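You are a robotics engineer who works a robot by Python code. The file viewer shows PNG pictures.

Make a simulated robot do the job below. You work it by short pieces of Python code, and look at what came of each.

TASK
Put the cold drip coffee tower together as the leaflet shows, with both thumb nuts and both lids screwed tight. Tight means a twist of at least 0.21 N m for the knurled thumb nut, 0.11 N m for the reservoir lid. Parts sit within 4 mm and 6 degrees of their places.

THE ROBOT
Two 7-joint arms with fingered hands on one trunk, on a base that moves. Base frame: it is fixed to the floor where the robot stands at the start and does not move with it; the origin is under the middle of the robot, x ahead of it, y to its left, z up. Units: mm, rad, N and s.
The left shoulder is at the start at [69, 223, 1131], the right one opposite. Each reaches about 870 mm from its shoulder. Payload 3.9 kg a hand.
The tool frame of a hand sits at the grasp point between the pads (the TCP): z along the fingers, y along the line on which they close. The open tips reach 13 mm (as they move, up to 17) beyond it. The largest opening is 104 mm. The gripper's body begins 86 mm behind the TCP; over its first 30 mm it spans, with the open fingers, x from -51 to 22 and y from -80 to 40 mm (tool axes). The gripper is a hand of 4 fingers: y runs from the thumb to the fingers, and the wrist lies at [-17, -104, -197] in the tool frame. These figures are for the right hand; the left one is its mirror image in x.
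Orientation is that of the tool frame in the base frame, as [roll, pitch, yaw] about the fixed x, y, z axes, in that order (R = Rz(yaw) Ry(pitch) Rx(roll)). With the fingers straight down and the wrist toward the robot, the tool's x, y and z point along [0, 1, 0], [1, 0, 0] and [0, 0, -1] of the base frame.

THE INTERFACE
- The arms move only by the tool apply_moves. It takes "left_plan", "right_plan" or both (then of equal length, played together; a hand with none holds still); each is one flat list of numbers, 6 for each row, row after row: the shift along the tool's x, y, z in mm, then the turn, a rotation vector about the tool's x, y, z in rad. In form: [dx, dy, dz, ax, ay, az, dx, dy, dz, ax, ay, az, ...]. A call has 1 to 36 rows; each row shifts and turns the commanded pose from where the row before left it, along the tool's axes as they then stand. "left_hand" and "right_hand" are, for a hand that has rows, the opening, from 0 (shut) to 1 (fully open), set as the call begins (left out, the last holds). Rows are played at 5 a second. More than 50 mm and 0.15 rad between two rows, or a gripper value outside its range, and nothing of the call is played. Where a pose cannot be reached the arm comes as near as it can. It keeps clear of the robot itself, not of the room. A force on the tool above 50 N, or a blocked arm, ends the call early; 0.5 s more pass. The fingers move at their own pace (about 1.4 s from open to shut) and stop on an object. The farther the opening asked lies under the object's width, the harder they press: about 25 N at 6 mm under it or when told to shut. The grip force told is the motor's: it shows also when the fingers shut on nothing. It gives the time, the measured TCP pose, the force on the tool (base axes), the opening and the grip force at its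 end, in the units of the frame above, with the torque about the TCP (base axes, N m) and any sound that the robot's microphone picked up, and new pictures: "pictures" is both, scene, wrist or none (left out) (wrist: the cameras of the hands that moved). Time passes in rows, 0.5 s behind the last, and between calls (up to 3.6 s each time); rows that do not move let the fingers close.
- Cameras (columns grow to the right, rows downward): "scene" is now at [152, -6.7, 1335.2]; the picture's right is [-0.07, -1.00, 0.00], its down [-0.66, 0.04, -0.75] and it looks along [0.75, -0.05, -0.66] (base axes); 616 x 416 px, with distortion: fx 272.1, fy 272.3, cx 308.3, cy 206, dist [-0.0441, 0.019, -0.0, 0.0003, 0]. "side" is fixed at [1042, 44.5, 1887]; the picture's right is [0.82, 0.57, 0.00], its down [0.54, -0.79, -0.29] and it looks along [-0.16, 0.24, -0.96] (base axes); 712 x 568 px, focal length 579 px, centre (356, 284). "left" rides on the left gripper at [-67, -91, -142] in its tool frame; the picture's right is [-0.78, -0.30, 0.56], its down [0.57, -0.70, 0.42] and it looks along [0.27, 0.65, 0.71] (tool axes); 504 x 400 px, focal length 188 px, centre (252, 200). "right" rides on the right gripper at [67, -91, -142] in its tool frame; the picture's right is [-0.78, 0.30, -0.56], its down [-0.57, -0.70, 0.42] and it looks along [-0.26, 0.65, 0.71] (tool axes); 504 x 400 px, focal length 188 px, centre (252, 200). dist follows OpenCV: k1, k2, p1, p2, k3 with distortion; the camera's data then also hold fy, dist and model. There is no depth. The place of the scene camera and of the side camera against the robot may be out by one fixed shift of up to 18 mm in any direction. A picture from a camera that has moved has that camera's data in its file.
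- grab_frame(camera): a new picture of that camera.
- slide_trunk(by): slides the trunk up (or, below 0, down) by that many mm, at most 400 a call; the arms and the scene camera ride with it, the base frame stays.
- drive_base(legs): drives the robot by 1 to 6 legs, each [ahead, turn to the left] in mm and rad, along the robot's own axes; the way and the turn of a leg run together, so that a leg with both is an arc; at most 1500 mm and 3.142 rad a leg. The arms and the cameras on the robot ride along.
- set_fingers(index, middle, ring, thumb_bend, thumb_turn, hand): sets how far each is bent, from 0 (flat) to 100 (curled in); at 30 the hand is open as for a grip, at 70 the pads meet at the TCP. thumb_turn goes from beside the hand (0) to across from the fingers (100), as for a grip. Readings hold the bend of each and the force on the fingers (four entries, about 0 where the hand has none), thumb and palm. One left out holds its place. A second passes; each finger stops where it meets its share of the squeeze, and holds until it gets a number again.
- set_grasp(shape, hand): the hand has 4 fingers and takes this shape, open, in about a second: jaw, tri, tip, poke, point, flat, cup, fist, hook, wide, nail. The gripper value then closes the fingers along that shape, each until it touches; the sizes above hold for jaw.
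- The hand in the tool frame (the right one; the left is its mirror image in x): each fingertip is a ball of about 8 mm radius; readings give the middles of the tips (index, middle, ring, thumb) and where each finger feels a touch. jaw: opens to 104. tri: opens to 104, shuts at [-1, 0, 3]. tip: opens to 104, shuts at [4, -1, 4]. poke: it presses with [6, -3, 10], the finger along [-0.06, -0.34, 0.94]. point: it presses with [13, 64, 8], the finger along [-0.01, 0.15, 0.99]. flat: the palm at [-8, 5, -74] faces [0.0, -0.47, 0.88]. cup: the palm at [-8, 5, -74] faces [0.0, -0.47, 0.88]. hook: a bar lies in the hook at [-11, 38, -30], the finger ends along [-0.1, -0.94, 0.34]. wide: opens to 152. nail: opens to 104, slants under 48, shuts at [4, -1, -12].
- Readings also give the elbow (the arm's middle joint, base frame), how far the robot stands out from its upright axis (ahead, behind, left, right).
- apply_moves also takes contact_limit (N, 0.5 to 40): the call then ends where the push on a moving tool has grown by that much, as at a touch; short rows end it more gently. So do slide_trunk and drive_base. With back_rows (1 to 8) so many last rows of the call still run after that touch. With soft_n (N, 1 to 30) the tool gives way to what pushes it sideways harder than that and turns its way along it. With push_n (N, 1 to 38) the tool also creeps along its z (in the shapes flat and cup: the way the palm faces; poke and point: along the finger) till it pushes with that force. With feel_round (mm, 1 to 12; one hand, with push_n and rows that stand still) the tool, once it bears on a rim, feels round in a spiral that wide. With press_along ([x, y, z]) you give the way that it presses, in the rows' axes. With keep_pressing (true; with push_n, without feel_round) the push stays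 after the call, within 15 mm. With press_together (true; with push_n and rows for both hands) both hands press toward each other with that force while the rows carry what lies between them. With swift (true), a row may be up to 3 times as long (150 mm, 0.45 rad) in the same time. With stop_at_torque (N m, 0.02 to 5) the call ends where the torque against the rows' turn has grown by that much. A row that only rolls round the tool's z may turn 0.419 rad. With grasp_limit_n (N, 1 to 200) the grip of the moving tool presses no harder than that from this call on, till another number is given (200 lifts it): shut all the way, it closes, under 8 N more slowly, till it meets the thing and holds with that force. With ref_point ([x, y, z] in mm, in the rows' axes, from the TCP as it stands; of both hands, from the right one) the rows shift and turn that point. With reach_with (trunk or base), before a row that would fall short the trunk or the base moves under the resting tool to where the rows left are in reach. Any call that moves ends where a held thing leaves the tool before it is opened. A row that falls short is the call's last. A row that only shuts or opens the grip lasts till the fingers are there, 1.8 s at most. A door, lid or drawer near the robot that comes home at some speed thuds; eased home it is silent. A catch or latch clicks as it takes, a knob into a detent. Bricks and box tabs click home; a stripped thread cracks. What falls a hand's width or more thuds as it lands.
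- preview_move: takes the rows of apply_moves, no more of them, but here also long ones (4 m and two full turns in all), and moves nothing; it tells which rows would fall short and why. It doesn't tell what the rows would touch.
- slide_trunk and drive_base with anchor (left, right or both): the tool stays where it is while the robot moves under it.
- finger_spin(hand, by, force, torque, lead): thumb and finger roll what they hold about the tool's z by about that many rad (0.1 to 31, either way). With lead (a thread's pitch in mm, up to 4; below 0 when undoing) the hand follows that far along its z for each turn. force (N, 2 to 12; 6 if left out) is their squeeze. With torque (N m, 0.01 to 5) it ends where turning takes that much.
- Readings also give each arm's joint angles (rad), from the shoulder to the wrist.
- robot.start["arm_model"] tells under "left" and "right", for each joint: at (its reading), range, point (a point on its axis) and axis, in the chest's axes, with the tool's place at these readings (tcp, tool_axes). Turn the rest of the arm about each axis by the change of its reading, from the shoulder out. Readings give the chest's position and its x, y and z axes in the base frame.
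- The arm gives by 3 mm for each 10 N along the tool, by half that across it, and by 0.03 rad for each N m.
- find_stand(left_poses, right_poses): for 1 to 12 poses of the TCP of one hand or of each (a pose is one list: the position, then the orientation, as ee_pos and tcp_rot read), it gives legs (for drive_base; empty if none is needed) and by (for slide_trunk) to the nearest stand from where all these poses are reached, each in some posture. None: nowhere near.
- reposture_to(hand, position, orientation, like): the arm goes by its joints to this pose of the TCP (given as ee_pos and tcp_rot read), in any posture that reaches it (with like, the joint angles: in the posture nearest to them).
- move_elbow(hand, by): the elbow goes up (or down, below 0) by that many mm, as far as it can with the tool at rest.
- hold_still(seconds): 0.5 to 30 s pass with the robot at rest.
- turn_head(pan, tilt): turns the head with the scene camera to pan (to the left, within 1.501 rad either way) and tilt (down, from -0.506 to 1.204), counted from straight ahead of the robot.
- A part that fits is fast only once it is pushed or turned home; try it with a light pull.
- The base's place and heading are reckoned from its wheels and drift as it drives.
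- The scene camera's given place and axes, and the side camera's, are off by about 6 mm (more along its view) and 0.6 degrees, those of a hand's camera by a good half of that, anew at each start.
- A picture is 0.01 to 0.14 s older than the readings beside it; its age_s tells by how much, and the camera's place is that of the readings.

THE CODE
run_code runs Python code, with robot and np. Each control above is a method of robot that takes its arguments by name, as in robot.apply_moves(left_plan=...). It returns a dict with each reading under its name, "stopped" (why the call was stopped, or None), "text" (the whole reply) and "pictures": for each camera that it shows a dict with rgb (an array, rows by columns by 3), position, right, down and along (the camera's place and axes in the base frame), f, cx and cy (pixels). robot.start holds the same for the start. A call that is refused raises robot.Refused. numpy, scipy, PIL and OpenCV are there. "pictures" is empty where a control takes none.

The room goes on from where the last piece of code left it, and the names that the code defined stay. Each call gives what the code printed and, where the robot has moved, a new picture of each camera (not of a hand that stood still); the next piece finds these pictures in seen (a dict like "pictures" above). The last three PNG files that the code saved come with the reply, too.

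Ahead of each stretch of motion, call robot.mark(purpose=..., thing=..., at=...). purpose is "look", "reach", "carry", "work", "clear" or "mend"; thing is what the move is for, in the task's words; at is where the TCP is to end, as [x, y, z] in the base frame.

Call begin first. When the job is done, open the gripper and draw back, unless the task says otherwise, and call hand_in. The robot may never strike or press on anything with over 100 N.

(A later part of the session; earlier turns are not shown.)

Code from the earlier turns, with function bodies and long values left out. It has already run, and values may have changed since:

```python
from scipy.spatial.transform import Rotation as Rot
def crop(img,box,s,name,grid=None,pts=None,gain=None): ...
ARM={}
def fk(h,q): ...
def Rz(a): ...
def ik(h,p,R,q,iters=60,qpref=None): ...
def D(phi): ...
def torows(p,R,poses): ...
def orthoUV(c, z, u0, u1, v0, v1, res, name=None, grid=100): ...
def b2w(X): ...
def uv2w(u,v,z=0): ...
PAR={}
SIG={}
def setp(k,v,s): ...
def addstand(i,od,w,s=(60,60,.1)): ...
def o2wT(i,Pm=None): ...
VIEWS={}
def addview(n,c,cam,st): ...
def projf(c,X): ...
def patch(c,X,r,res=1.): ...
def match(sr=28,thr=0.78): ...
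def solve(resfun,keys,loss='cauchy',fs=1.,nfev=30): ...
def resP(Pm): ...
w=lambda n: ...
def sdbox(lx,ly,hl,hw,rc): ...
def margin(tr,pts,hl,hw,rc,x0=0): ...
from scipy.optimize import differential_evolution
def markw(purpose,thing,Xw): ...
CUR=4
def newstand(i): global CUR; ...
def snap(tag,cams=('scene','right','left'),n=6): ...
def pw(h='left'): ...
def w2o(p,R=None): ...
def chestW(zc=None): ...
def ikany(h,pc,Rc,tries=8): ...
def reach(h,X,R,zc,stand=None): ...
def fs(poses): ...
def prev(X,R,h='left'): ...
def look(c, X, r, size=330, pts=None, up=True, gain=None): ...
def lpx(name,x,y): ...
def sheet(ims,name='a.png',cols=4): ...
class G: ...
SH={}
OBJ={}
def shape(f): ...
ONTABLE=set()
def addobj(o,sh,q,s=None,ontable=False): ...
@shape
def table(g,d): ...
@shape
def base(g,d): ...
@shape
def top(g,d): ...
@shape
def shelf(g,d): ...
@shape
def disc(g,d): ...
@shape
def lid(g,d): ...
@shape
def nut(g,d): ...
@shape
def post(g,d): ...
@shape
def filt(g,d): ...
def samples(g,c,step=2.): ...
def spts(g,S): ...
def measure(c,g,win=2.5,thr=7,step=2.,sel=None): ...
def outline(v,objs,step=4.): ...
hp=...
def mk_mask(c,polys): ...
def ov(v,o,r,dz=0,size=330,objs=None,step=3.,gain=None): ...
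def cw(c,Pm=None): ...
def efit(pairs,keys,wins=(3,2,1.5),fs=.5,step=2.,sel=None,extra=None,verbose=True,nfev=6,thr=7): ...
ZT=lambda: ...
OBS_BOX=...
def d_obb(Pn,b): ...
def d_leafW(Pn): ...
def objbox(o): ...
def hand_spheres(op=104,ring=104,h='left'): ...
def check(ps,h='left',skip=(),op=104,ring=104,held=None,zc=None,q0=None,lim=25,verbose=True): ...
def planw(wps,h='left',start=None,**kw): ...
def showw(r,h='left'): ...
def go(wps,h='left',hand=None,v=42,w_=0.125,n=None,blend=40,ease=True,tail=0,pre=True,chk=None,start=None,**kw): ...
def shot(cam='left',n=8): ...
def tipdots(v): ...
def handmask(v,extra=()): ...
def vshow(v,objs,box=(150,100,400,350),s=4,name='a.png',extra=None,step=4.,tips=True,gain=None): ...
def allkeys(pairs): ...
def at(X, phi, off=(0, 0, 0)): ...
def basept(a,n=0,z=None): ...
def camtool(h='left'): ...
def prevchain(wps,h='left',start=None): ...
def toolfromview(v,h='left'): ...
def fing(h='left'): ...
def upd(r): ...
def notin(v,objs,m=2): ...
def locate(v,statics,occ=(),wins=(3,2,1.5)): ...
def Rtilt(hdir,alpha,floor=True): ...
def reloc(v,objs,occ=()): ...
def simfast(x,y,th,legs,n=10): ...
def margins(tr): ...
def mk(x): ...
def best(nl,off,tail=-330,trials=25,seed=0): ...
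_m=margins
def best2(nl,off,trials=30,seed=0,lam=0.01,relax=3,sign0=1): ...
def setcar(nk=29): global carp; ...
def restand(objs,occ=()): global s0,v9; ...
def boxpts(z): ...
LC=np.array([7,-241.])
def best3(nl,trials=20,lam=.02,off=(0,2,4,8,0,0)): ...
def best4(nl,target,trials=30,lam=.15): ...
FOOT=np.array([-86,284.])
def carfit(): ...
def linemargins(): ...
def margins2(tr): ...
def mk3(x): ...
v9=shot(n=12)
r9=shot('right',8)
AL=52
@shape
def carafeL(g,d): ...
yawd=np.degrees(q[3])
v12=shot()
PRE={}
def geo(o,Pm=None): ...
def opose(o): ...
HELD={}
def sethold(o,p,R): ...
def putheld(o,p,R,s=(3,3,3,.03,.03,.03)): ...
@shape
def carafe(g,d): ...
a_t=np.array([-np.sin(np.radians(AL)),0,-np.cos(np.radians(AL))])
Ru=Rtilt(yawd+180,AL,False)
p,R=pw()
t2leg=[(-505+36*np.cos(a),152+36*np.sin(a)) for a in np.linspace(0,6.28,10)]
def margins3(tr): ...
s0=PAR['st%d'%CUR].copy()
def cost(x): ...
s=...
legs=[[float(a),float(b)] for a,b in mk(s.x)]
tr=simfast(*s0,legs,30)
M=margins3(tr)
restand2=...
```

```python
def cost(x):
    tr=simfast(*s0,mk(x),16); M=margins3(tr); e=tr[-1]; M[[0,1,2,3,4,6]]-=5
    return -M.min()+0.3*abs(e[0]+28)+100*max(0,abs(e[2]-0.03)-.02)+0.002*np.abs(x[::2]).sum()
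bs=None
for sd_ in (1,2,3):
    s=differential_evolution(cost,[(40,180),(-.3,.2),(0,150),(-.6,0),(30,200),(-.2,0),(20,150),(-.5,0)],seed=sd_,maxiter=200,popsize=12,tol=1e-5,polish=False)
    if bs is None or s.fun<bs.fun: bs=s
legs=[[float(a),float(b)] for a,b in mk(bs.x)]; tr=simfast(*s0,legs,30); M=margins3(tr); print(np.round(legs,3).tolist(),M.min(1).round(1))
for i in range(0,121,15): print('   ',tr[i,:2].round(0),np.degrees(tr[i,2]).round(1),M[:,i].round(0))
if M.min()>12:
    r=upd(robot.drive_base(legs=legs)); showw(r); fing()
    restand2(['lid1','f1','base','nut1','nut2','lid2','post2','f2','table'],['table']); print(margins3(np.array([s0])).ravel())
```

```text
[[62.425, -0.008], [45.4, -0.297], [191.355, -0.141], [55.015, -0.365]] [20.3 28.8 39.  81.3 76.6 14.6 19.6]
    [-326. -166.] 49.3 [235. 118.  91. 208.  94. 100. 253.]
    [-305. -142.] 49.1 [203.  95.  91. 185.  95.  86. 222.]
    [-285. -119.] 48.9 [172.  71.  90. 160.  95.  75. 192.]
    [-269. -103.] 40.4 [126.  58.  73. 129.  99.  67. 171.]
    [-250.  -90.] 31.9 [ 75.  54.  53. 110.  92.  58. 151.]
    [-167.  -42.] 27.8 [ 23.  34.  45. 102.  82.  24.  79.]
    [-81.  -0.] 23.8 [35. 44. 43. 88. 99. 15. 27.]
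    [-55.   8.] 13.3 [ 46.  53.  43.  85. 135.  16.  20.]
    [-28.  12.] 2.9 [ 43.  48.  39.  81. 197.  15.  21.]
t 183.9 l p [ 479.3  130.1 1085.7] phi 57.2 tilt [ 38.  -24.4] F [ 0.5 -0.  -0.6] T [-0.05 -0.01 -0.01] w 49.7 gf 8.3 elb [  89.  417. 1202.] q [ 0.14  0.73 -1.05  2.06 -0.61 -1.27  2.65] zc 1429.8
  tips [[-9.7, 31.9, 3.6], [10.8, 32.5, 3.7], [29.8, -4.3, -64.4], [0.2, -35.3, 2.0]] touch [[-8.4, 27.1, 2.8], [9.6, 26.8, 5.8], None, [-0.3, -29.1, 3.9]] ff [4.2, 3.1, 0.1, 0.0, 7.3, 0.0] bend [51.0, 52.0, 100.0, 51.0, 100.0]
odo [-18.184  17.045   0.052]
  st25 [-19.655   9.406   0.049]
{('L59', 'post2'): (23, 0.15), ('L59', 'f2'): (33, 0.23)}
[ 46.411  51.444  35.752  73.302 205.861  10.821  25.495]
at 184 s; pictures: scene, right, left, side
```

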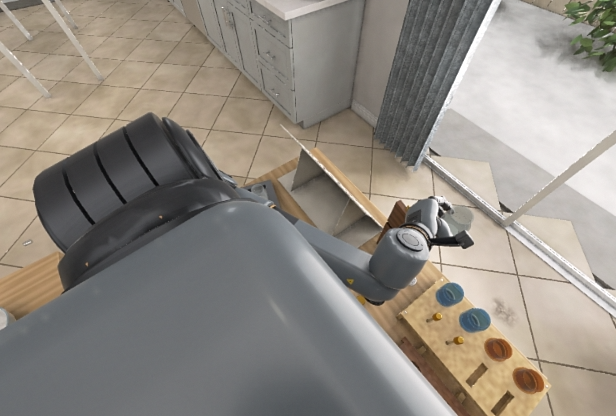

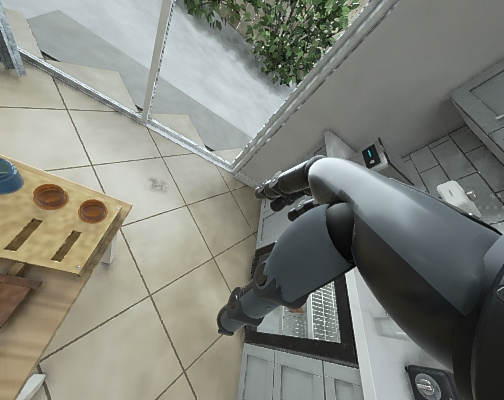

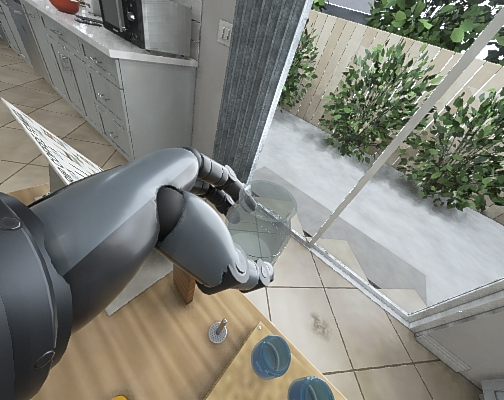

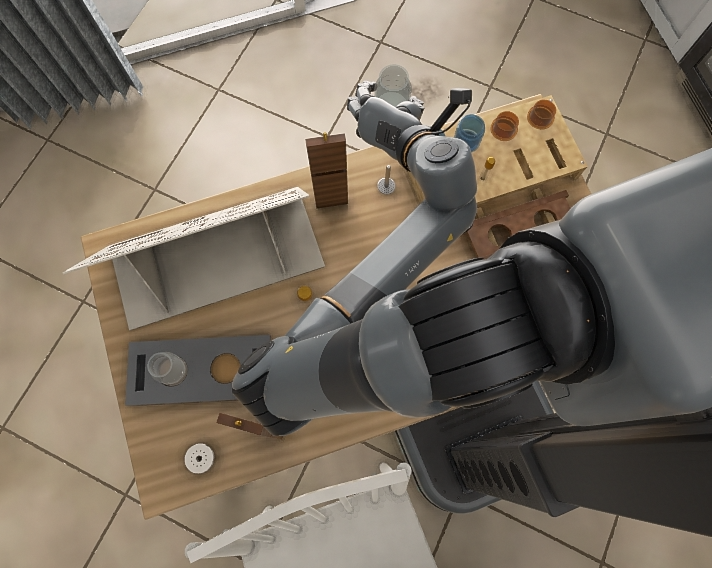

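```python
for k in ('t2top','t2leg','t2foot','seat','floor','tleg'): OBS_BOX.pop(k,None)
v13=shot(n=12); handmask(v13); p,R=toolfromview(v13); putheld('car2',p,R,(2,1,2,.03,.03,.03))
print(efit([(v13,'car2')],['o_car2'],wins=(3,2,1.5),thr=5,verbose=2)); sethold('car2',p,R); print(HELD['car2'][0],HELD['car2'][1][:,2])
_=vshow(v13,['car2'],(200,160,330,300),4,'a.png',tips=False,step=3)
padN=basept(-PAR['d_base'][6]); t_=np.array([24.5+0,-1,26.5])
held=(np.array([[.5,-1,3.5]-12*a_t,[.5,-1,3.5]+18*a_t]),np.array([30,30.]))
for hd in (225,240,255):
    Rp=Rtilt(hd,AL,False); hov=padN+[0,0,9]-Rp@t_
    wps=[((330,200,1040),Rtilt(170,AL,False),80),((240,400,900),Rtilt(hd-10,AL,False),80),(hov+[0,-10,45],Rp,25),(hov,Rp),(hov-[0,0,17],Rp,0)]
    rows,ps=planw(wps,v=30,w=.09); print(hd); check(ps,op=56,ring=0,held=held,skip=('car2','base'),lim=40)
```

```text
o_car2 [ 483.616  120.224 1053.887   -0.002   -0.005   -0.058] +- [1.273 0.285 0.666 0.028 0.005 0.016]
{('L61', 'car2'): (59, 0.2)}
[22.449  0.911 23.558] [-0.739 -0.001 -0.674]
225
rows 23 ikfail [6, 7, 8, 9, 10, 11, 12, 13, 14, 15, 16, 17, 18, 19, 20, 21, 22] q [-0.32 -0.02  0.32  0.91 -1.58 -0.81  2.97] elbow [ -27.  233. 1147.] near {('hand', 'post1'): (23, 21), ('hand', 'table'): (9, 22), ('hand', 'f1'): (2, 22), ('held', 'table'): (4, 22), ('hand', 'car1'): (39, 21), ('arm', 'f1'): (31, 22)}
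240
rows 25 ikfail [6, 7, 8, 9, 10, 11, 12, 13, 14, 15, 16, 17, 18, 19, 20, 21, 22, 23, 24] q [-0.13 -0.13  0.56  0.83 -1.58 -0.95  2.97] elbow [  27.  212. 1141.] near {('hand', 'post1'): (36, 23), ('hand', 'table'): (9, 24), ('hand', 'f1'): (16, 24), ('held', 'table'): (4, 24)}
255
rows 28 ikfail [6, 7, 8, 9, 10, 11, 12, 13, 14, 15, 16, 17, 18, 19, 20, 21, 22, 23, 24, 25, 26, 27] q [ 0.08 -0.15  0.79  0.68 -1.58 -1.11  2.97] elbow [  83.  215. 1143.] near {('hand', 'table'): (9, 27), ('hand', 'f1'): (19, 27), ('held', 'table'): (4, 27)}
at 184 s; pictures: a.png
```

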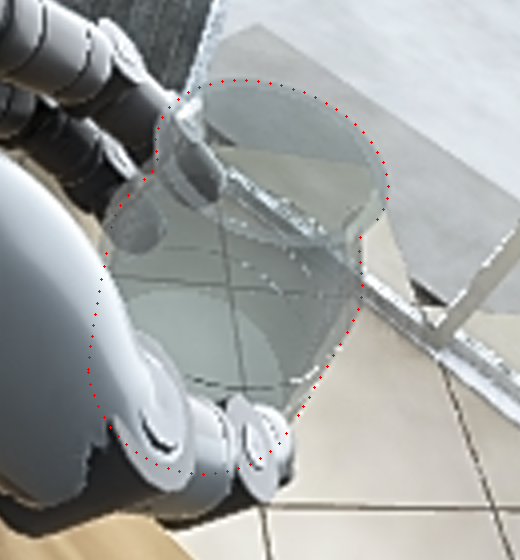

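```python
sv=shot('side',6); lv=shot('left',6); cv_=shot('scene',4)
crop(VIEWS[sv],(0,0,712,568),2,'a.png'); crop(VIEWS[lv],(0,0,504,400),2.5,'b.png'); crop(VIEWS[cv_],(0,0,616,416),2,'c.png')
print(sv,lv,cv_)
```

```text
S62 L63 C64
at 184 s; pictures: a.png, b.png, c.png
```

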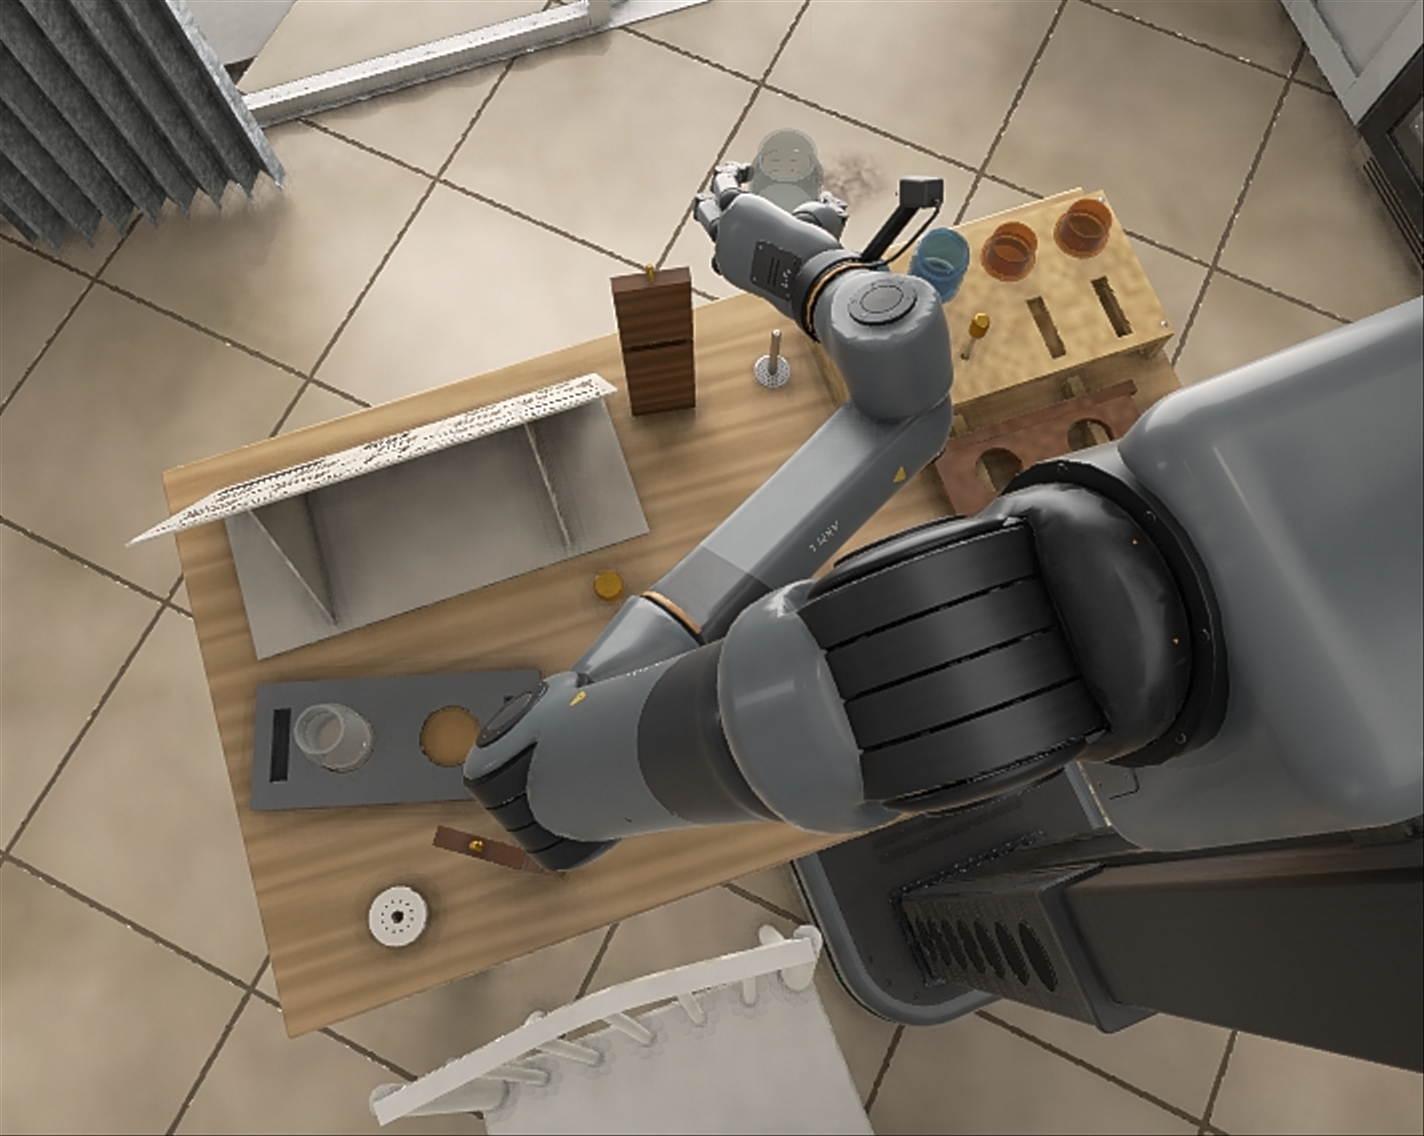

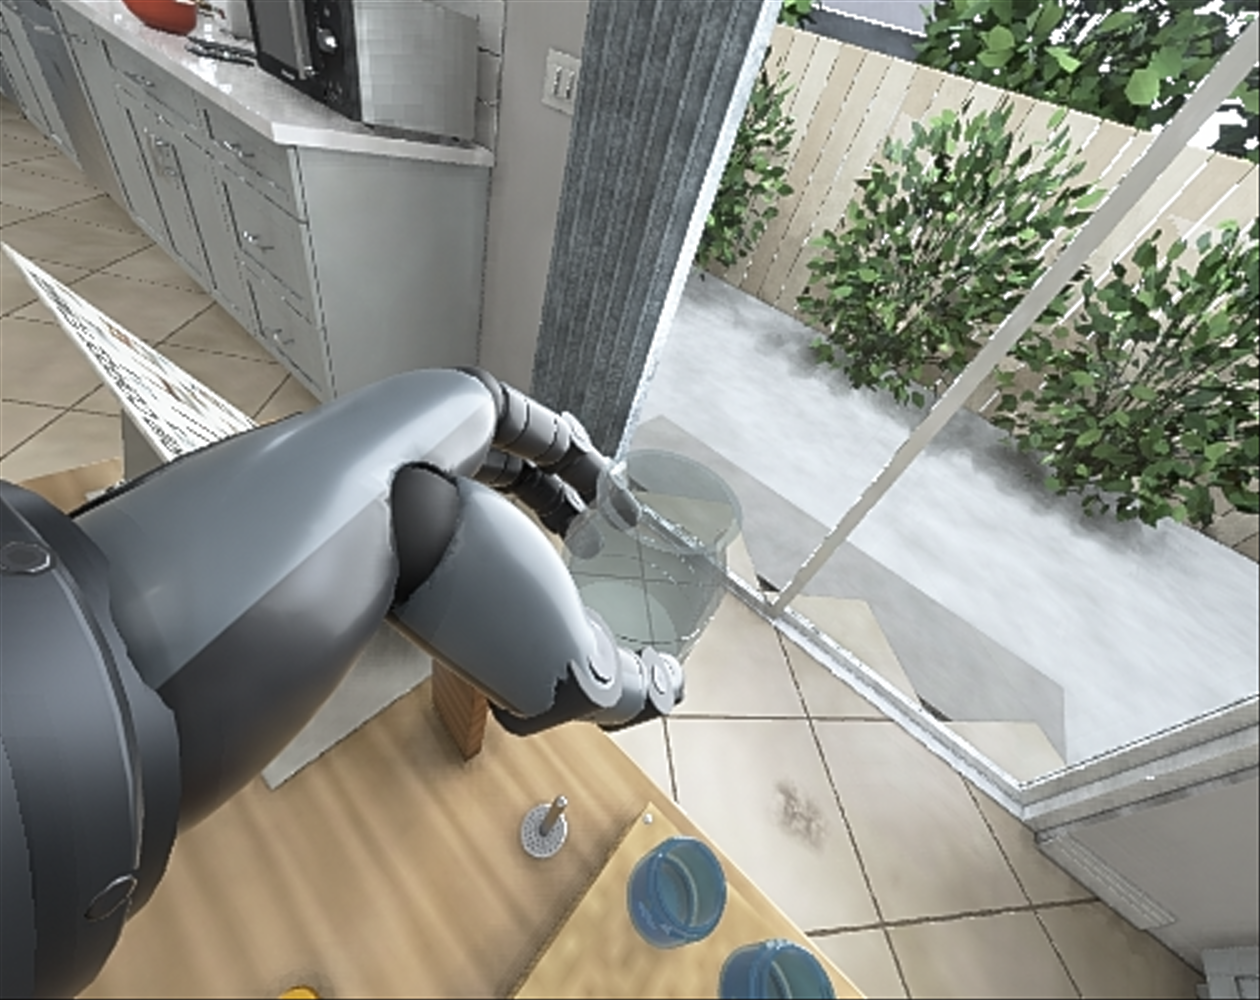

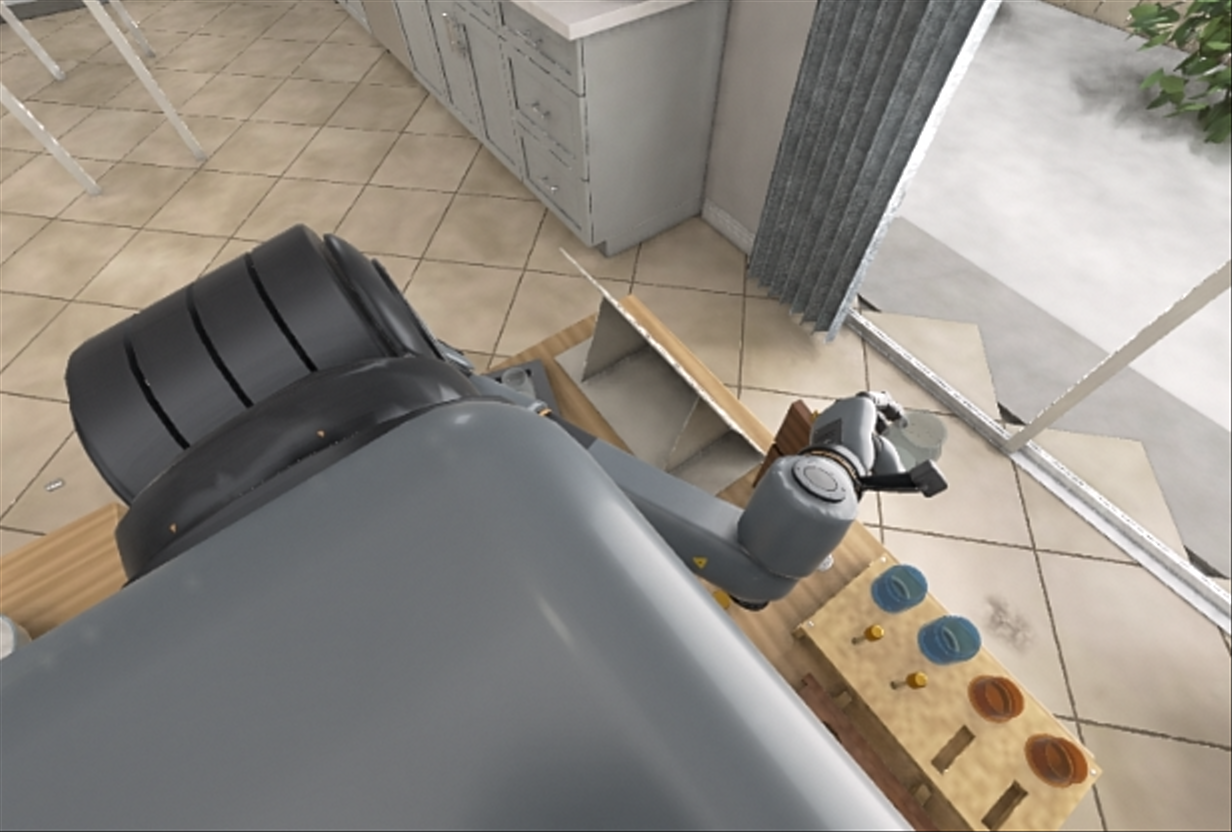

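```python
tb,Rb=HELD['car2']; axis_t=Rb[:,2]; print(axis_t, pw()[1]@axis_t)
padN=basept(-PAR['d_base'][6],0,743.0); print(padN)
def RT(h,al=50): return Rtilt(h,al,False)
offb=np.array([23.3,-0.5,24.7])
heldc=(np.array([offb+axis_t*s for s in (25,45,60)]),np.array([29,29,25]))
for hh in (225,235,245,255,270):
    R=RT(hh); pF=at(padN+[0,0,1],R,offb)
    wps=[(at([330,330,1010],RT((147+hh)/2+10),offb),RT((147+hh)/2+10),120),(pF+[0,-10,90],R,50),(pF,R)]
    print(hh,pF.round(0)); prevchain(wps)
print(prev(at(padN+[0,0,1],RT(245),offb),RT(245)))
```

```text
[-0.739 -0.001 -0.674] [-0.065  0.039  0.997]
[217.001 544.8   743.   ]
225 [214. 542. 778.]
preview: left hand would fall short: row 8, 9, 10 (row 8: the arm would meet the robot's body; short by 21.0 mm and 0.035 rad; another posture of the arm reaches the last pose; with reach_with the robot looks for a place from which the rows are in reach) (of 10)
235 [214. 542. 778.]
preview: left hand would fall short: row 8, 9, 10 (row 8: the arm would meet the robot's body; short by 40.0 mm and 0.087 rad; another posture of the arm reaches the last pose; with reach_with the robot looks for a place from which the rows are in reach) (of 10)
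245 [215. 541. 778.]
preview: left hand would fall short: row 8, 9, 10 (row 8: the arm would meet the robot's body; short by 63.0 mm and 0.14 rad; another posture of the arm reaches the last pose; with reach_with the robot looks for a place from which the rows are in reach) (of 10)
255 [215. 541. 778.]
preview: left hand would fall short: row 7, 8, 9, 10 (row 7: the arm would meet the robot's body; short by 20.0 mm and 0.052 rad; another posture of the arm reaches the last pose; with reach_with the robot looks for a place from which the rows are in reach) (of 10)
270 [217. 541. 778.]
preview: left hand would fall short: row 8, 9, 10, 11 (row 8: the arm would meet the robot's body; short by 68.0 mm and 0.209 rad; another posture of the arm reaches the last pose; with reach_with the robot looks for a place from which the rows are in reach) (of 11)
left hand would fall short: row 1 (row 1: the arm would meet the robot's body; short by 257.0 mm and 0.75 rad; another posture of the arm reaches the last pose; with reach_with the robot looks for a place from which the rows are in reach)
at 184 s; pictures: scene, side
```

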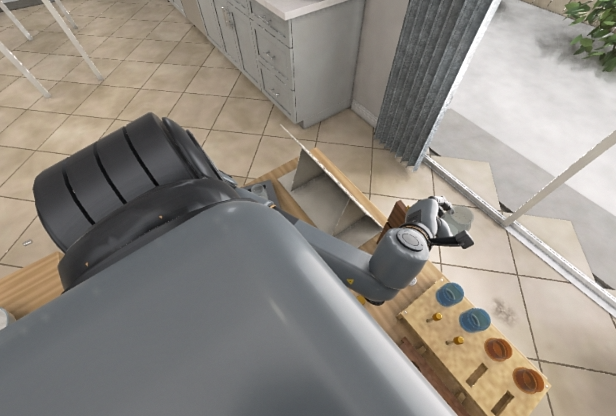

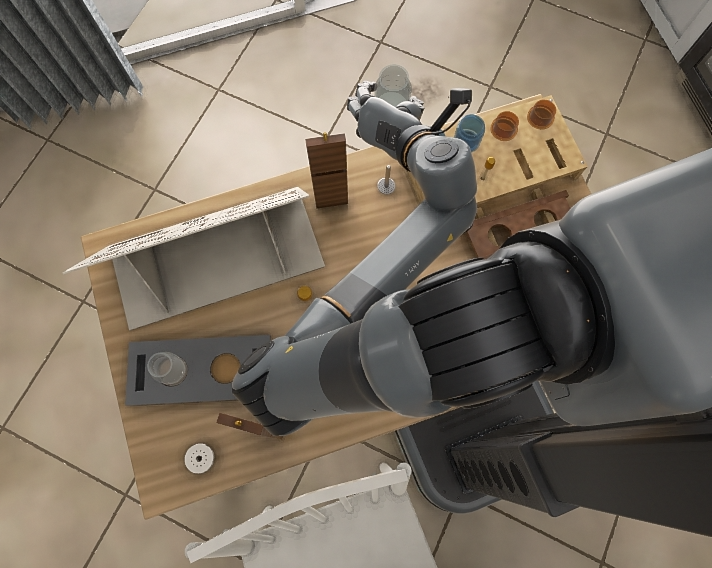

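```python
def allik(X,R,zc,h='left',n=60,seed=0):
    cp,cR=chestW(zc); rng=np.random.default_rng(seed); A=ARM[h]; out=[]
    for _ in range(n):
        q,e=ik(h,cR.T@(np.array(X)-cp),cR.T@R,rng.uniform(A['rng'][:,0],A['rng'][:,1])*0.85,60)
        if e<1e-3:
            el=fk(h,q)[2][3]@cR.T+cp
            if all(np.abs(q-o[0]).max()>0.35 for o in out): out.append((q,el))
    return sorted(out,key=lambda o:(np.sign(o[0][5]),o[0][2]))
for zc in (1430,1330):
  for hh in (235,255,285):
    R=RT(hh); pF=at(padN+[0,0,1],R,offb); print(zc,hh,'wrist',(pF+R@[17,-104,-197]).round(0))
    for q,el in allik(pF,R,zc): print('   ',q.round(2),el.round(0))
```

```text
1430 235 wrist [207. 350. 891.]
    [ 0.36  0.8  -1.85  1.17  0.43 -1.36 -2.03] [ 123.  423. 1223.]
    [ 0.    0.71 -1.2   1.07 -0.02 -1.4  -2.33] [  42.  403. 1193.]
    [-0.18 -0.11  0.49  0.86 -1.54 -0.9  -2.83] [  15.  217. 1141.]
    [ 0.53 -0.36  2.19  1.15  2.78 -0.38 -2.07] [ 162.  154. 1177.]
    [ 0.73 -0.24  2.54  1.25  2.14 -0.42 -1.67] [ 210.  176. 1198.]
    [ 0.77  0.5  -2.54  0.87 -1.98  1.05  1.06] [ 229.  347. 1233.]
    [ 0.54  0.72 -1.89  0.95 -2.51  1.26  0.9 ] [ 176.  401. 1230.]
    [ 0.33  0.79 -1.44  1.01 -2.83  1.36  0.74] [ 127.  419. 1221.]
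    [-0.1   0.64 -0.6   1.13  2.83  1.39  0.36] [  26.  393. 1186.]
    [-0.28  0.28 -0.02  1.21  2.34  1.22  0.05] [ -21.  312. 1156.]
    [-0.25 -0.06  0.44  1.26  1.95  0.97 -0.14] [  -7.  227. 1143.]
    [ 0.61 -0.32  1.98  1.14  0.33  0.38  0.37] [ 188.  165. 1187.]
    [ 0.77 -0.13  2.44  0.96 -0.49  0.51  0.84] [ 228.  207. 1205.]
1430 255 wrist [274. 358. 891.]
    [ 0.75  0.58 -2.42  1.1   1.29 -1.14 -1.88] [ 223.  367. 1240.]
    [ 0.12  0.61 -1.14  0.94  0.29 -1.51 -2.31] [  82.  381. 1182.]
    [ 0.1  -0.14  0.81  0.66 -1.56 -1.1  -2.78] [  91.  219. 1144.]
    [ 0.47 -0.26  1.92  0.77 -2.59 -0.79 -2.63] [ 160.  187. 1168.]
    [ 0.73  0.51 -2.42  0.66 -1.63  1.1   0.84] [ 223.  351. 1230.]
    [ 0.61  0.62 -1.98  0.69 -2.04  1.23  0.81] [ 198.  374. 1225.]
    [ 0.42  0.68 -1.44  0.75 -2.49  1.37  0.71] [ 158.  392. 1214.]
    [ 0.25  0.66 -1.02  0.81 -2.83  1.46  0.6 ] [ 122.  394. 1200.]
    [-0.    0.47 -0.33  0.93  2.83  1.5   0.33] [  61.  359. 1168.]
    [-0.08  0.14  0.25  1.04  2.27  1.37  0.07] [  41.  283. 1143.]
    [ 0.33 -0.3   1.37  1.11  1.34  0.87 -0.07] [ 136.  178. 1161.]
    [ 0.59 -0.26  1.85  1.06  0.89  0.71  0.07] [ 191.  183. 1184.]
    [ 0.72 -0.17  2.13  0.98  0.51  0.66  0.25] [ 221.  202. 1200.]
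    [ 0.83  0.01  2.53  0.85 -0.07  0.7   0.52] [ 245.  242. 1217.]
1430 285 wrist [360. 411. 891.]
1330 235 wrist [207. 350. 891.]
    [ 0.59  1.12 -2.03  1.71  0.49 -1.51 -1.92] [ 149.  480. 1211.]
    [-0.12  1.01 -1.08  1.61  0.   -1.63 -2.39] [  11.  465. 1154.]
    [ 0.94  0.9  -2.3   1.46 -2.3   1.31  1.11] [ 237.  430. 1224.]
    [ 0.28  1.13 -1.31  1.56 -2.83  1.58  0.7 ] [  99.  485. 1191.]
    [-0.36  0.77 -0.36  1.66  2.83  1.59  0.16] [ -44.  422. 1123.]
    [-0.5   0.28  0.06  1.72  2.4   1.36 -0.22] [ -88.  304. 1076.]
    [ 1.07 -0.29  2.52  1.48 -0.62  0.29  0.97] [ 270.  146. 1162.]
1330 255 wrist [274. 358. 891.]
    [ 0.01  0.94 -1.05  1.53  0.34 -1.77 -2.28] [  47.  454. 1139.]
    [ 1.04  0.8  -2.44  1.27 -1.78  1.18  1.05] [ 265.  405. 1230.]
    [ 0.82  0.98 -2.    1.3  -2.1   1.4   0.96] [ 212.  447. 1217.]
    [ 0.42  1.06 -1.36  1.36 -2.48  1.62  0.79] [ 136.  471. 1186.]
    [ 0.08  0.96 -0.83  1.41 -2.83  1.75  0.57] [  68.  461. 1149.]
    [-0.25  0.58 -0.19  1.51  2.83  1.78  0.15] [ -13.  386. 1087.]
    [-0.3   0.07  0.26  1.6   2.28  1.55 -0.22] [ -25.  260. 1047.]
    [ 1.09 -0.3   2.39  1.56  0.55  0.41  0.01] [ 273.  143. 1168.]
1330 285 wrist [360. 411. 891.]
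    [ 0.43  0.97 -1.36  1.32  1.1  -1.72 -1.99] [ 145.  454. 1167.]
    [ 0.18  0.82 -0.92  1.26  0.74 -1.88 -2.14] [  97.  432. 1123.]
    [ 0.45 -0.24  1.31  0.93 -1.6  -1.42 -2.95] [ 171.  191. 1072.]
    [ 0.94 -0.16  2.38  1.   -2.5  -1.05 -2.78] [ 262.  192. 1137.]
    [ 0.98  0.8  -2.39  0.93 -1.25  1.28  0.83] [ 254.  409. 1217.]
    [ 0.76  0.92 -1.86  0.93 -1.68  1.47  0.85] [ 211.  437. 1198.]
    [ 0.48  0.94 -1.27  0.95 -2.11  1.67  0.79] [ 162.  447. 1169.]
    [ 0.24  0.84 -0.74  1.   -2.53  1.83  0.67] [ 118.  438. 1135.]
    [0.   0.42 0.08 1.17 2.83 1.97 0.25] [  63.  356. 1067.]
    [ 0.09 -0.04  0.67  1.3   2.1   1.76 -0.08] [  90.  245. 1044.]
    [ 0.5  -0.3   1.4   1.35  1.53  1.38 -0.19] [ 178.  175. 1079.]
    [ 0.77 -0.28  1.82  1.34  1.24  1.17 -0.15] [ 231.  171. 1114.]
    [ 1.04 -0.1   2.29  1.27  0.78  0.97  0.03] [ 286.  202. 1163.]
at 184 s; pictures: none, as the robot has not moved
```

```python
for zc in (1430,1480,1350):
  for hh in (110,120,130,140,150):
    R=RT(hh); pF=at(padN+[0,0,1],R,offb)
    wps=[(at([300,400,1060],RT((147+hh)/2),offb),RT((147+hh)/2),100),(pF+[0,0,260],R,50),(pF,R)]
    rows,ps=planw(wps,v=35)
    print(zc,hh,end=' '); check(ps,op=54,ring=-30,held=heldc,skip=('car2','base'),zc=zc,lim=30)
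```

```text
1430 110 rows 24 ikfail [20, 21, 22, 23] q [ 0.02  0.61 -2.21  0.06  1.56  1.37  1.6 ] elbow [  22.  382. 1180.] near {('hand', 'post1'): (22, 23), ('hand', 'car1'): (-14, 23), ('arm', 'post1'): (-9, 23), ('hand', 'table'): (10, 23), ('held', 'table'): (10, 23)}
1430 120 rows 24 ikfail [21, 22, 23] q [ 0.11  0.78 -2.05  0.46  1.55  1.27  1.43] elbow [  49.  420. 1205.] near {('hand', 'post1'): (3, 23), ('hand', 'car1'): (-13, 22), ('arm', 'post1'): (-11, 22), ('hand', 'table'): (10, 23), ('held', 'table'): (10, 23), ('hand', 'chair'): (28, 23)}
1430 130 rows 24 ikfail [22, 23] q [ 0.09  0.83 -1.86  0.61  1.56  1.15  1.34] elbow [  46.  430. 1214.] near {('hand', 'post1'): (-14, 23), ('hand', 'car1'): (-9, 22), ('arm', 'post1'): (-6, 23), ('hand', 'chair'): (16, 23), ('hand', 'table'): (10, 23), ('held', 'table'): (10, 23), ('arm', 'chair'): (28, 23)}
1430 140 rows 24 ikfail [23] q [-0.08  0.45  0.18  0.11 -0.41  1.05  1.65] elbow [  38.  367. 1171.] near {('hand', 'post1'): (-17, 19), ('arm', 'post1'): (-9, 23), ('hand', 'car1'): (-4, 21), ('hand', 'chair'): (9, 23), ('hand', 'table'): (10, 23), ('arm', 'chair'): (15, 23), ('held', 'table'): (10, 23)}
1430 150 rows 24 ikfail [10] q [-0.24  0.26  0.6   0.5  -0.76  0.83  1.78] elbow [ -14.  323. 1158.] near {('hand', 'post1'): (-21, 23), ('arm', 'post1'): (-3, 23), ('hand', 'car1'): (2, 23), ('hand', 'chair'): (7, 23), ('hand', 'table'): (10, 23), ('arm', 'chair'): (13, 23), ('held', 'table'): (10, 23)}
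1480 110 rows 24 ikfail [19, 20, 21, 22, 23] q [ 0.15  0.75 -2.17  0.47  1.55  1.33  1.37] elbow [  58.  416. 1253.] near {('hand', 'post1'): (22, 23), ('hand', 'car1'): (-14, 23), ('arm', 'post1'): (-4, 23), ('hand', 'table'): (10, 23), ('held', 'table'): (10, 23)}
1480 120 rows 24 ikfail [20, 21, 22, 23] q [ 0.11  0.73 -2.01  0.46  1.55  1.24  1.38] elbow [  52.  409. 1247.] near {('hand', 'post1'): (3, 23), ('hand', 'car1'): (-13, 22), ('arm', 'post1'): (-11, 22), ('hand', 'table'): (10, 23), ('held', 'table'): (10, 23), ('hand', 'chair'): (28, 23)}
1480 130 rows 24 ikfail [20, 21, 22, 23] q [ 0.09  0.76 -1.83  0.57  1.55  1.14  1.32] elbow [  49.  415. 1252.] near {('hand', 'post1'): (-14, 23), ('hand', 'car1'): (-9, 22), ('arm', 'post1'): (-16, 22), ('hand', 'chair'): (16, 23), ('hand', 'table'): (10, 23), ('held', 'table'): (10, 23)}
1480 140 rows 24 ikfail [21, 22, 23] q [ 0.02  0.57 -1.68  0.27  1.52  1.07  1.45] elbow [  36.  366. 1220.] near {('hand', 'post1'): (-17, 19), ('arm', 'post1'): (-23, 23), ('hand', 'car1'): (-4, 21), ('hand', 'chair'): (9, 23), ('hand', 'table'): (10, 23), ('held', 'table'): (10, 23)}
1480 150 rows 24 ikfail [22, 23] q [-0.01  0.66 -1.44  0.51  1.56  0.96  1.27] elbow [  33.  388. 1233.] near {('hand', 'post1'): (-21, 23), ('arm', 'post1'): (-32, 22), ('hand', 'car1'): (2, 23), ('hand', 'chair'): (7, 23), ('hand', 'table'): (10, 23), ('held', 'table'): (10, 23)}
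1350 110 rows 24 ikfail [3, 4, 6, 7, 8, 9, 10] q [-0.15  0.66  0.15  0.29 -0.81  1.32  1.8 ] elbow [  15.  415. 1123.] near {('hand', 'post1'): (22, 23), ('hand', 'car1'): (-14, 23), ('hand', 'table'): (10, 23), ('arm', 'post1'): (3, 23), ('held', 'table'): (10, 23)}
1350 120 rows 24 ikfail [3, 4, 5, 7, 8, 9, 10, 11] q [-0.33  0.56  0.29  0.6  -0.83  1.13  1.93] elbow [ -39.  390. 1116.] near {('hand', 'post1'): (3, 23), ('hand', 'car1'): (-13, 22), ('hand', 'table'): (10, 23), ('held', 'table'): (10, 23), ('hand', 'chair'): (28, 23), ('arm', 'post1'): (29, 23)}
1350 130 rows 24 ikfail [3, 4, 5, 6, 7, 8, 9, 10, 11, 12] q [-0.44  0.45  0.37  0.8  -0.83  0.96  2.01] elbow [ -71.  360. 1111.] near {('hand', 'post1'): (-14, 23), ('hand', 'car1'): (-9, 22), ('hand', 'chair'): (16, 23), ('hand', 'table'): (10, 23), ('arm', 'chair'): (21, 23), ('held', 'table'): (10, 23)}
1350 140 rows 24 ikfail [3, 4, 5, 6, 7, 8, 9, 10, 11, 12, 13, 14] q [-0.51  0.35  0.39  0.96 -0.79  0.78  2.05] elbow [ -94.  331. 1108.] near {('hand', 'post1'): (-17, 19), ('arm', 'post1'): (25, 23), ('hand', 'car1'): (-4, 21), ('hand', 'chair'): (9, 23), ('hand', 'table'): (10, 23), ('arm', 'chair'): (14, 23), ('held', 'table'): (10, 23)}
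1350 150 rows 24 ikfail [3, 4, 5, 6, 7, 8, 9, 10, 11, 12, 13, 14] q [-0.61  0.26  0.55  1.43  1.87 -0.56 -0.47] elbow [-121.  305. 1114.] near {('hand', 'post1'): (-21, 23), ('arm', 'post1'): (9, 23), ('hand', 'car1'): (2, 23), ('hand', 'chair'): (7, 23), ('hand', 'table'): (10, 23), ('arm', 'chair'): (13, 23), ('held', 'table'): (10, 23)}
at 184 s; pictures: none, as the robot has not moved
```

```python
def fam(X,R,zc,n=50):
    s=allik(X,R,zc,n=n); 
    for q,el in s:
        if -2.2<q[2]<0.6: print('     ',q.round(2),el.round(0))
for nm,X,phs in (('post2 pick',(492,234,965),(-10,)),('far slot',basept(114,0,972),(74,)),('post1 pick',(78,506,965),(145.6,-34.4)),('near slot',basept(-114,0,972),(74,-106))):
    for ph in phs:
        print(nm,ph); fam(X,D(ph),1430)
print(ARM['left']['ax'].round(2), ARM['left']['pt'].round(0), ARM['left']['tcp'], ARM['left']['R'].round(2))
print('q7 axis in tool',ARM['left']['R'].T@ARM['left']['ax'][6])
```

```text
post2 pick -10
      [ 1.16  1.14 -2.06  1.82 -0.04 -0.54  1.95] [ 237.  459. 1408.]
      [ 0.65  1.15 -1.43  1.86  0.17 -0.65  1.39] [ 173.  479. 1333.]
      [ 0.34  1.01 -1.03  1.87  0.25 -0.76  1.03] [ 127.  466. 1274.]
      [-0.07  0.14 -0.23  1.82  0.11 -1.07  0.02] [  44.  270. 1142.]
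      [-0.02 -0.35  0.11  1.78 -0.08 -1.12 -0.45] [  69.  142. 1157.]
      [ 1.49  0.98 -2.16  1.74 -2.76  0.49 -1.33] [ 290.  408. 1461.]
      [ 1.18  1.13 -1.77  1.73 -2.59  0.53 -1.79] [ 246.  453. 1414.]
      [ 0.08  0.68 -0.33  1.7  -2.57  0.9  -2.97] [  81.  412. 1203.]
      [-0.04  0.34 -0.05  1.71 -2.7   1.01  2.97] [  52.  330. 1156.]
far slot 74
      [ 0.47  1.78 -1.72  1.65  0.25 -0.5   2.57] [  56.  524. 1466.]
      [-0.59  1.12 -0.02  1.62  0.35 -0.86  1.6 ] [ -70.  484. 1323.]
      [-0.38  0.57  0.38  1.59  0.13 -1.04  1.  ] [ -53.  392. 1202.]
      [ 0.99  1.73 -2.05  1.44 -2.32  0.43 -1.14] [  92.  520. 1476.]
      [ 0.44  1.76 -1.41  1.45 -2.28  0.49 -1.27] [  64.  524. 1464.]
      [-0.51  0.87  0.45  1.46 -2.64  0.95 -2.22] [ -73.  455. 1273.]
post1 pick 145.6
      [-0.22  1.83 -1.06  2.31  0.88 -1.15 -2.87] [  26.  522. 1477.]
      [-0.72  1.72 -0.51  2.28  0.86 -1.24 -2.94] [  -6.  521. 1462.]
      [ 0.89  1.79 -2.07  1.99 -2.01  1.04 -0.03] [  70.  521. 1482.]
      [ 0.54  1.81 -1.69  2.   -2.01  1.07 -0.06] [  57.  522. 1478.]
      [-0.87  0.81  0.29  2.04 -2.68  1.75 -0.72] [-158.  419. 1308.]
post1 pick -34.4
      [-0.56  1.91 -0.93  1.69 -2.43 -0.73 -2.81] [  23.  517. 1500.]
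      [-1.12  0.64  0.53  1.98  1.73 -1.01 -1.47] [-216.  366. 1341.]
      [ 0.32  1.94 -2.04  1.99  0.99  0.72 -0.18] [  21.  515. 1507.]
      [-1.1   1.94 -0.6   1.96  1.08  0.73 -0.19] [  22.  514. 1507.]
near slot 74
      [ 0.72  1.79 -2.14  2.28 -0.05 -1.09  2.89] [  58.  523. 1475.]
      [ 0.13  1.8  -1.5   2.29 -0.01 -1.1   2.82] [  36.  524. 1466.]
      [-0.85  0.44 -0.03  2.18 -0.29 -1.18  1.49] [-176.  324. 1247.]
      [-0.57 -0.37  0.36  2.17 -0.47 -1.03  0.7 ] [ -69.  127. 1181.]
      [ 0.97  1.76 -2.04  2.21 -2.79  1.08 -0.55] [  83.  520. 1481.]
near slot -106
      [ 0.05  1.73 -0.9   1.78  2.35 -1.01 -2.28] [  48.  525. 1454.]
      [-0.54  1.37 -0.06  1.79  1.93 -1.3  -2.08] [ -31.  513. 1377.]
      [-0.38  0.59  0.4   1.8   1.24 -1.98 -2.07] [ -54.  397. 1206.]
      [ 0.93  1.72 -2.17  1.57 -0.39  0.94  0.31] [  86.  521. 1470.]
      [ 0.5   1.74 -1.67  1.55 -0.5   0.98  0.39] [  65.  524. 1458.]
      [-0.49  1.06  0.08  1.41 -1.47  1.56  0.77] [ -53.  482. 1304.]
      [-0.35  0.59  0.53  1.44 -2.06  1.98  0.69] [ -45.  402. 1206.]
[[ 0.   -0.96 -0.3 ]
 [ 1.    0.02 -0.07]
 [ 0.07 -0.57  0.82]
 [ 0.59 -0.64 -0.5 ]
 [-0.77 -0.25 -0.59]
 [ 0.2  -0.97  0.15]
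 [-0.6  -0.    0.8 ]] [[  70.  153.    0.]
 [  68.  223.    0.]
 [  63.  273.  -71.]
 [  73.  404. -227.]
 [ 164.  454. -182.]
 [ 330.  572.  -55.]
 [ 363.  572.  -99.]] [ 434.1  555.5 -251.7] [[-0.  1.  0.]
 [ 1.  0.  0.]
 [ 0.  0. -1.]]
q7 axis in tool [ 0.    -0.602 -0.799]
at 184 s; pictures: none, as the robot has not moved
```

```python
for dz in (100,150,200):
  for hh in (228,236,245):
    R=RT(hh); pF=at(padN+[0,0,1],R,offb); up=np.array([0,0,dz])
    wps=[(at([330,330,1040],RT(185),offb),RT(185),120),(pF+[0,-10,90]+up,R,50),(pF+up,R)]
    print(dz,hh,end=' '); prevchain(wps)
```

```text
100 228 preview: left hand would fall short: row 9 (row 9: the arm would meet the robot's body; short by 15.0 mm and 0.0 rad; another posture of the arm reaches the last pose; with reach_with the robot looks for a place from which the rows are in reach) (of 9)
100 236 preview: left hand would fall short: row 9 (row 9: the arm would meet the robot's body; short by 23.0 mm and 0.0 rad; another posture of the arm reaches the last pose; with reach_with the robot looks for a place from which the rows are in reach) (of 9)
100 245 preview: left hand would fall short: row 9 (row 9: the arm would meet the robot's body; short by 38.0 mm and 0.0 rad; another posture of the arm reaches the last pose; with reach_with the robot looks for a place from which the rows are in reach) (of 9)
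150 228 preview: every row is in reach (of 9)
150 236 preview: every row is in reach (of 9)
150 245 preview: every row is in reach (of 9)
200 228 preview: every row is in reach (of 9)
200 236 preview: every row is in reach (of 9)
200 245 preview: every row is in reach (of 9)
at 184 s; pictures: scene, side
```

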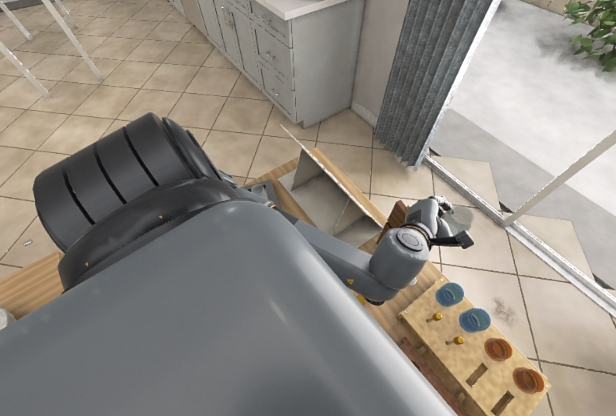

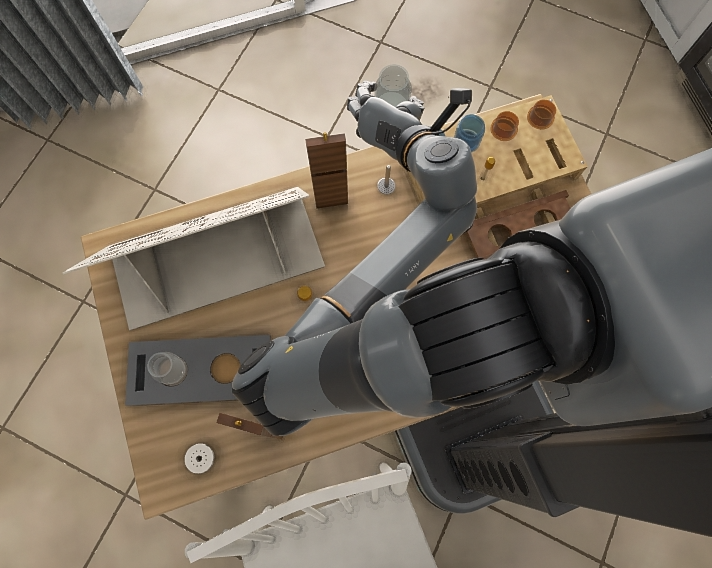

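```python
hh=242; R=RT(hh); pF=at(padN+[0,0,1],R,offb)
wps=[(at([325,270,1045],RT(180),offb),RT(180),120),(pF+[0,0,225],R)]
rows,ps=planw(wps,v=28,w=0.1)
q=check(ps,op=54,ring=-30,held=heldc,skip=('car2',),lim=70)
print(prevchain(wps+[(pF+[0,0,150],R)]))
_=check([(pF+[0,0,z],R) for z in (75,50,25,0)],op=54,ring=-30,held=heldc,skip=('car2',),lim=50,zc=1280,q0=q)
robot.mark(purpose='mend',thing='glass carafe',at=[float(round(x)) for x in w2o(pF)])
markw('carry','glass carafe',pF)
r=go(wps,v=28,w_=0.1); fing()
```

```text
rows 20 ikfail [] q [-0.55  0.2  -0.05  1.87 -0.81 -1.6   2.97] elbow [ -99.  276. 1175.] near {('hand', 'post2'): (57, 1), ('held', 'post2'): (57, 2), ('hand', 'leaflet'): (63, 5), ('held', 'leaflet'): (54, 7), ('hand', 'post1'): (40, 19)}
preview: every row is in reach (of 9)
True
rows 4 ikfail [1, 2, 3] q [-0.44 -0.11  0.19  1.58 -1.1  -1.27  2.97] elbow [ -55.  200. 1006.] near {('hand', 'post1'): (39, 0), ('held', 'car1'): (43, 1), ('hand', 'base'): (-11, 3), ('hand', 'car1'): (48, 3), ('arm', 'chair'): (40, 2), ('held', 'base'): (-10, 3), ('hand', 'table'): (10, 3), ('hand', 'f1'): (21, 3), ('held', 'table'): (10, 3)}
t 188.3 l p [ 214.7  542.1 1001.8] phi 152.0 tilt [20.5 38.7] F [ 0.2 -0.1 -0.4] T [ 0.04 -0.    0.01] w 49.9 gf 8.7 elb [ -96.  273. 1173.] q [-0.55  0.18 -0.03  1.87 -0.82 -1.59  2.96] zc 1429.1
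  tips [[-9.7, 31.9, 3.6], [10.8, 32.5, 3.7], [29.8, -4.3, -64.4], [1.3, -34.7, 3.7]] touch [[-9.1, 27.8, 2.9], [10.1, 27.1, 5.7], None, [-0.4, -29.1, 2.9]] ff [4.4, 2.9, 0.0, 0.0, 7.5, 0.0] bend [51.0, 51.0, 100.0, 50.0, 100.0]
at 188 s; pictures: scene, left, side
```

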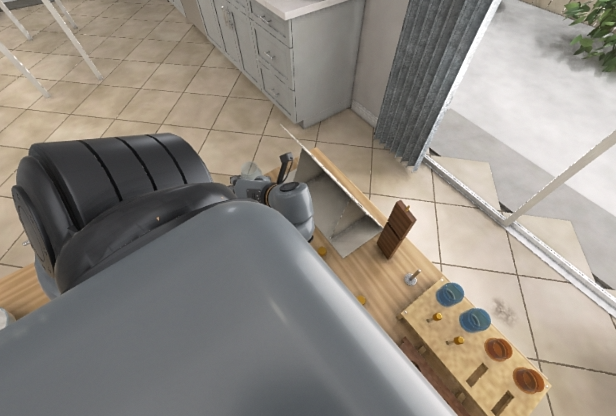

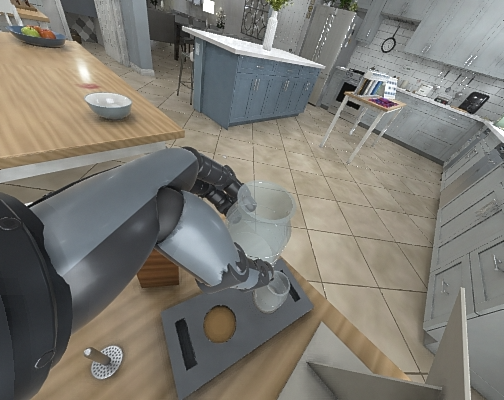

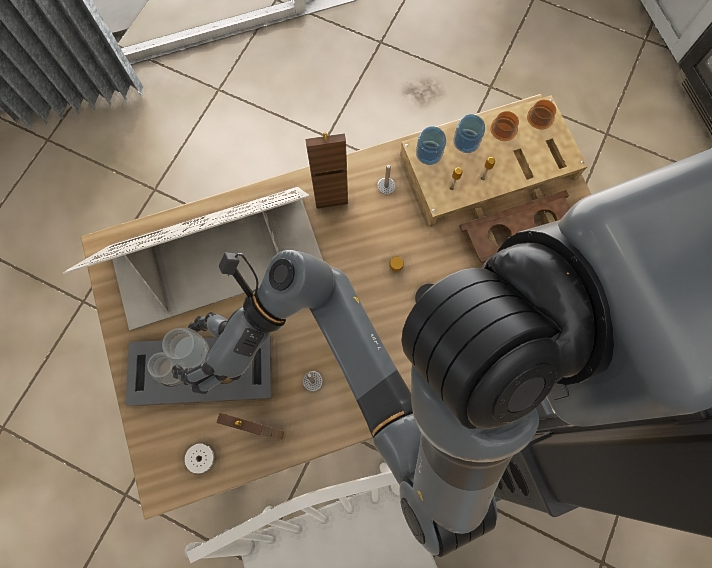

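```python
v1=shot('left',10); s1=shot('side'); handmask(v1,[[(222,175),(300,175),(300,275),(222,275)]])
reloc(v1,['base','f1','table'],occ=['car1','post1'])
putheld('car2',*pw())
vshow(v1,['base','f1','car2','car1','post1'],(60,160,340,400),4.5,'a.png')
vshow(s1,['base','car2','car1'],(115,300,275,420),8,'b.png')
```

```text
stand 25 [-24.303  17.053] 2.78 {'base': (375, 0.14), 'f1': (59, 0.17)}
at 188 s; pictures: a.png, b.png
```

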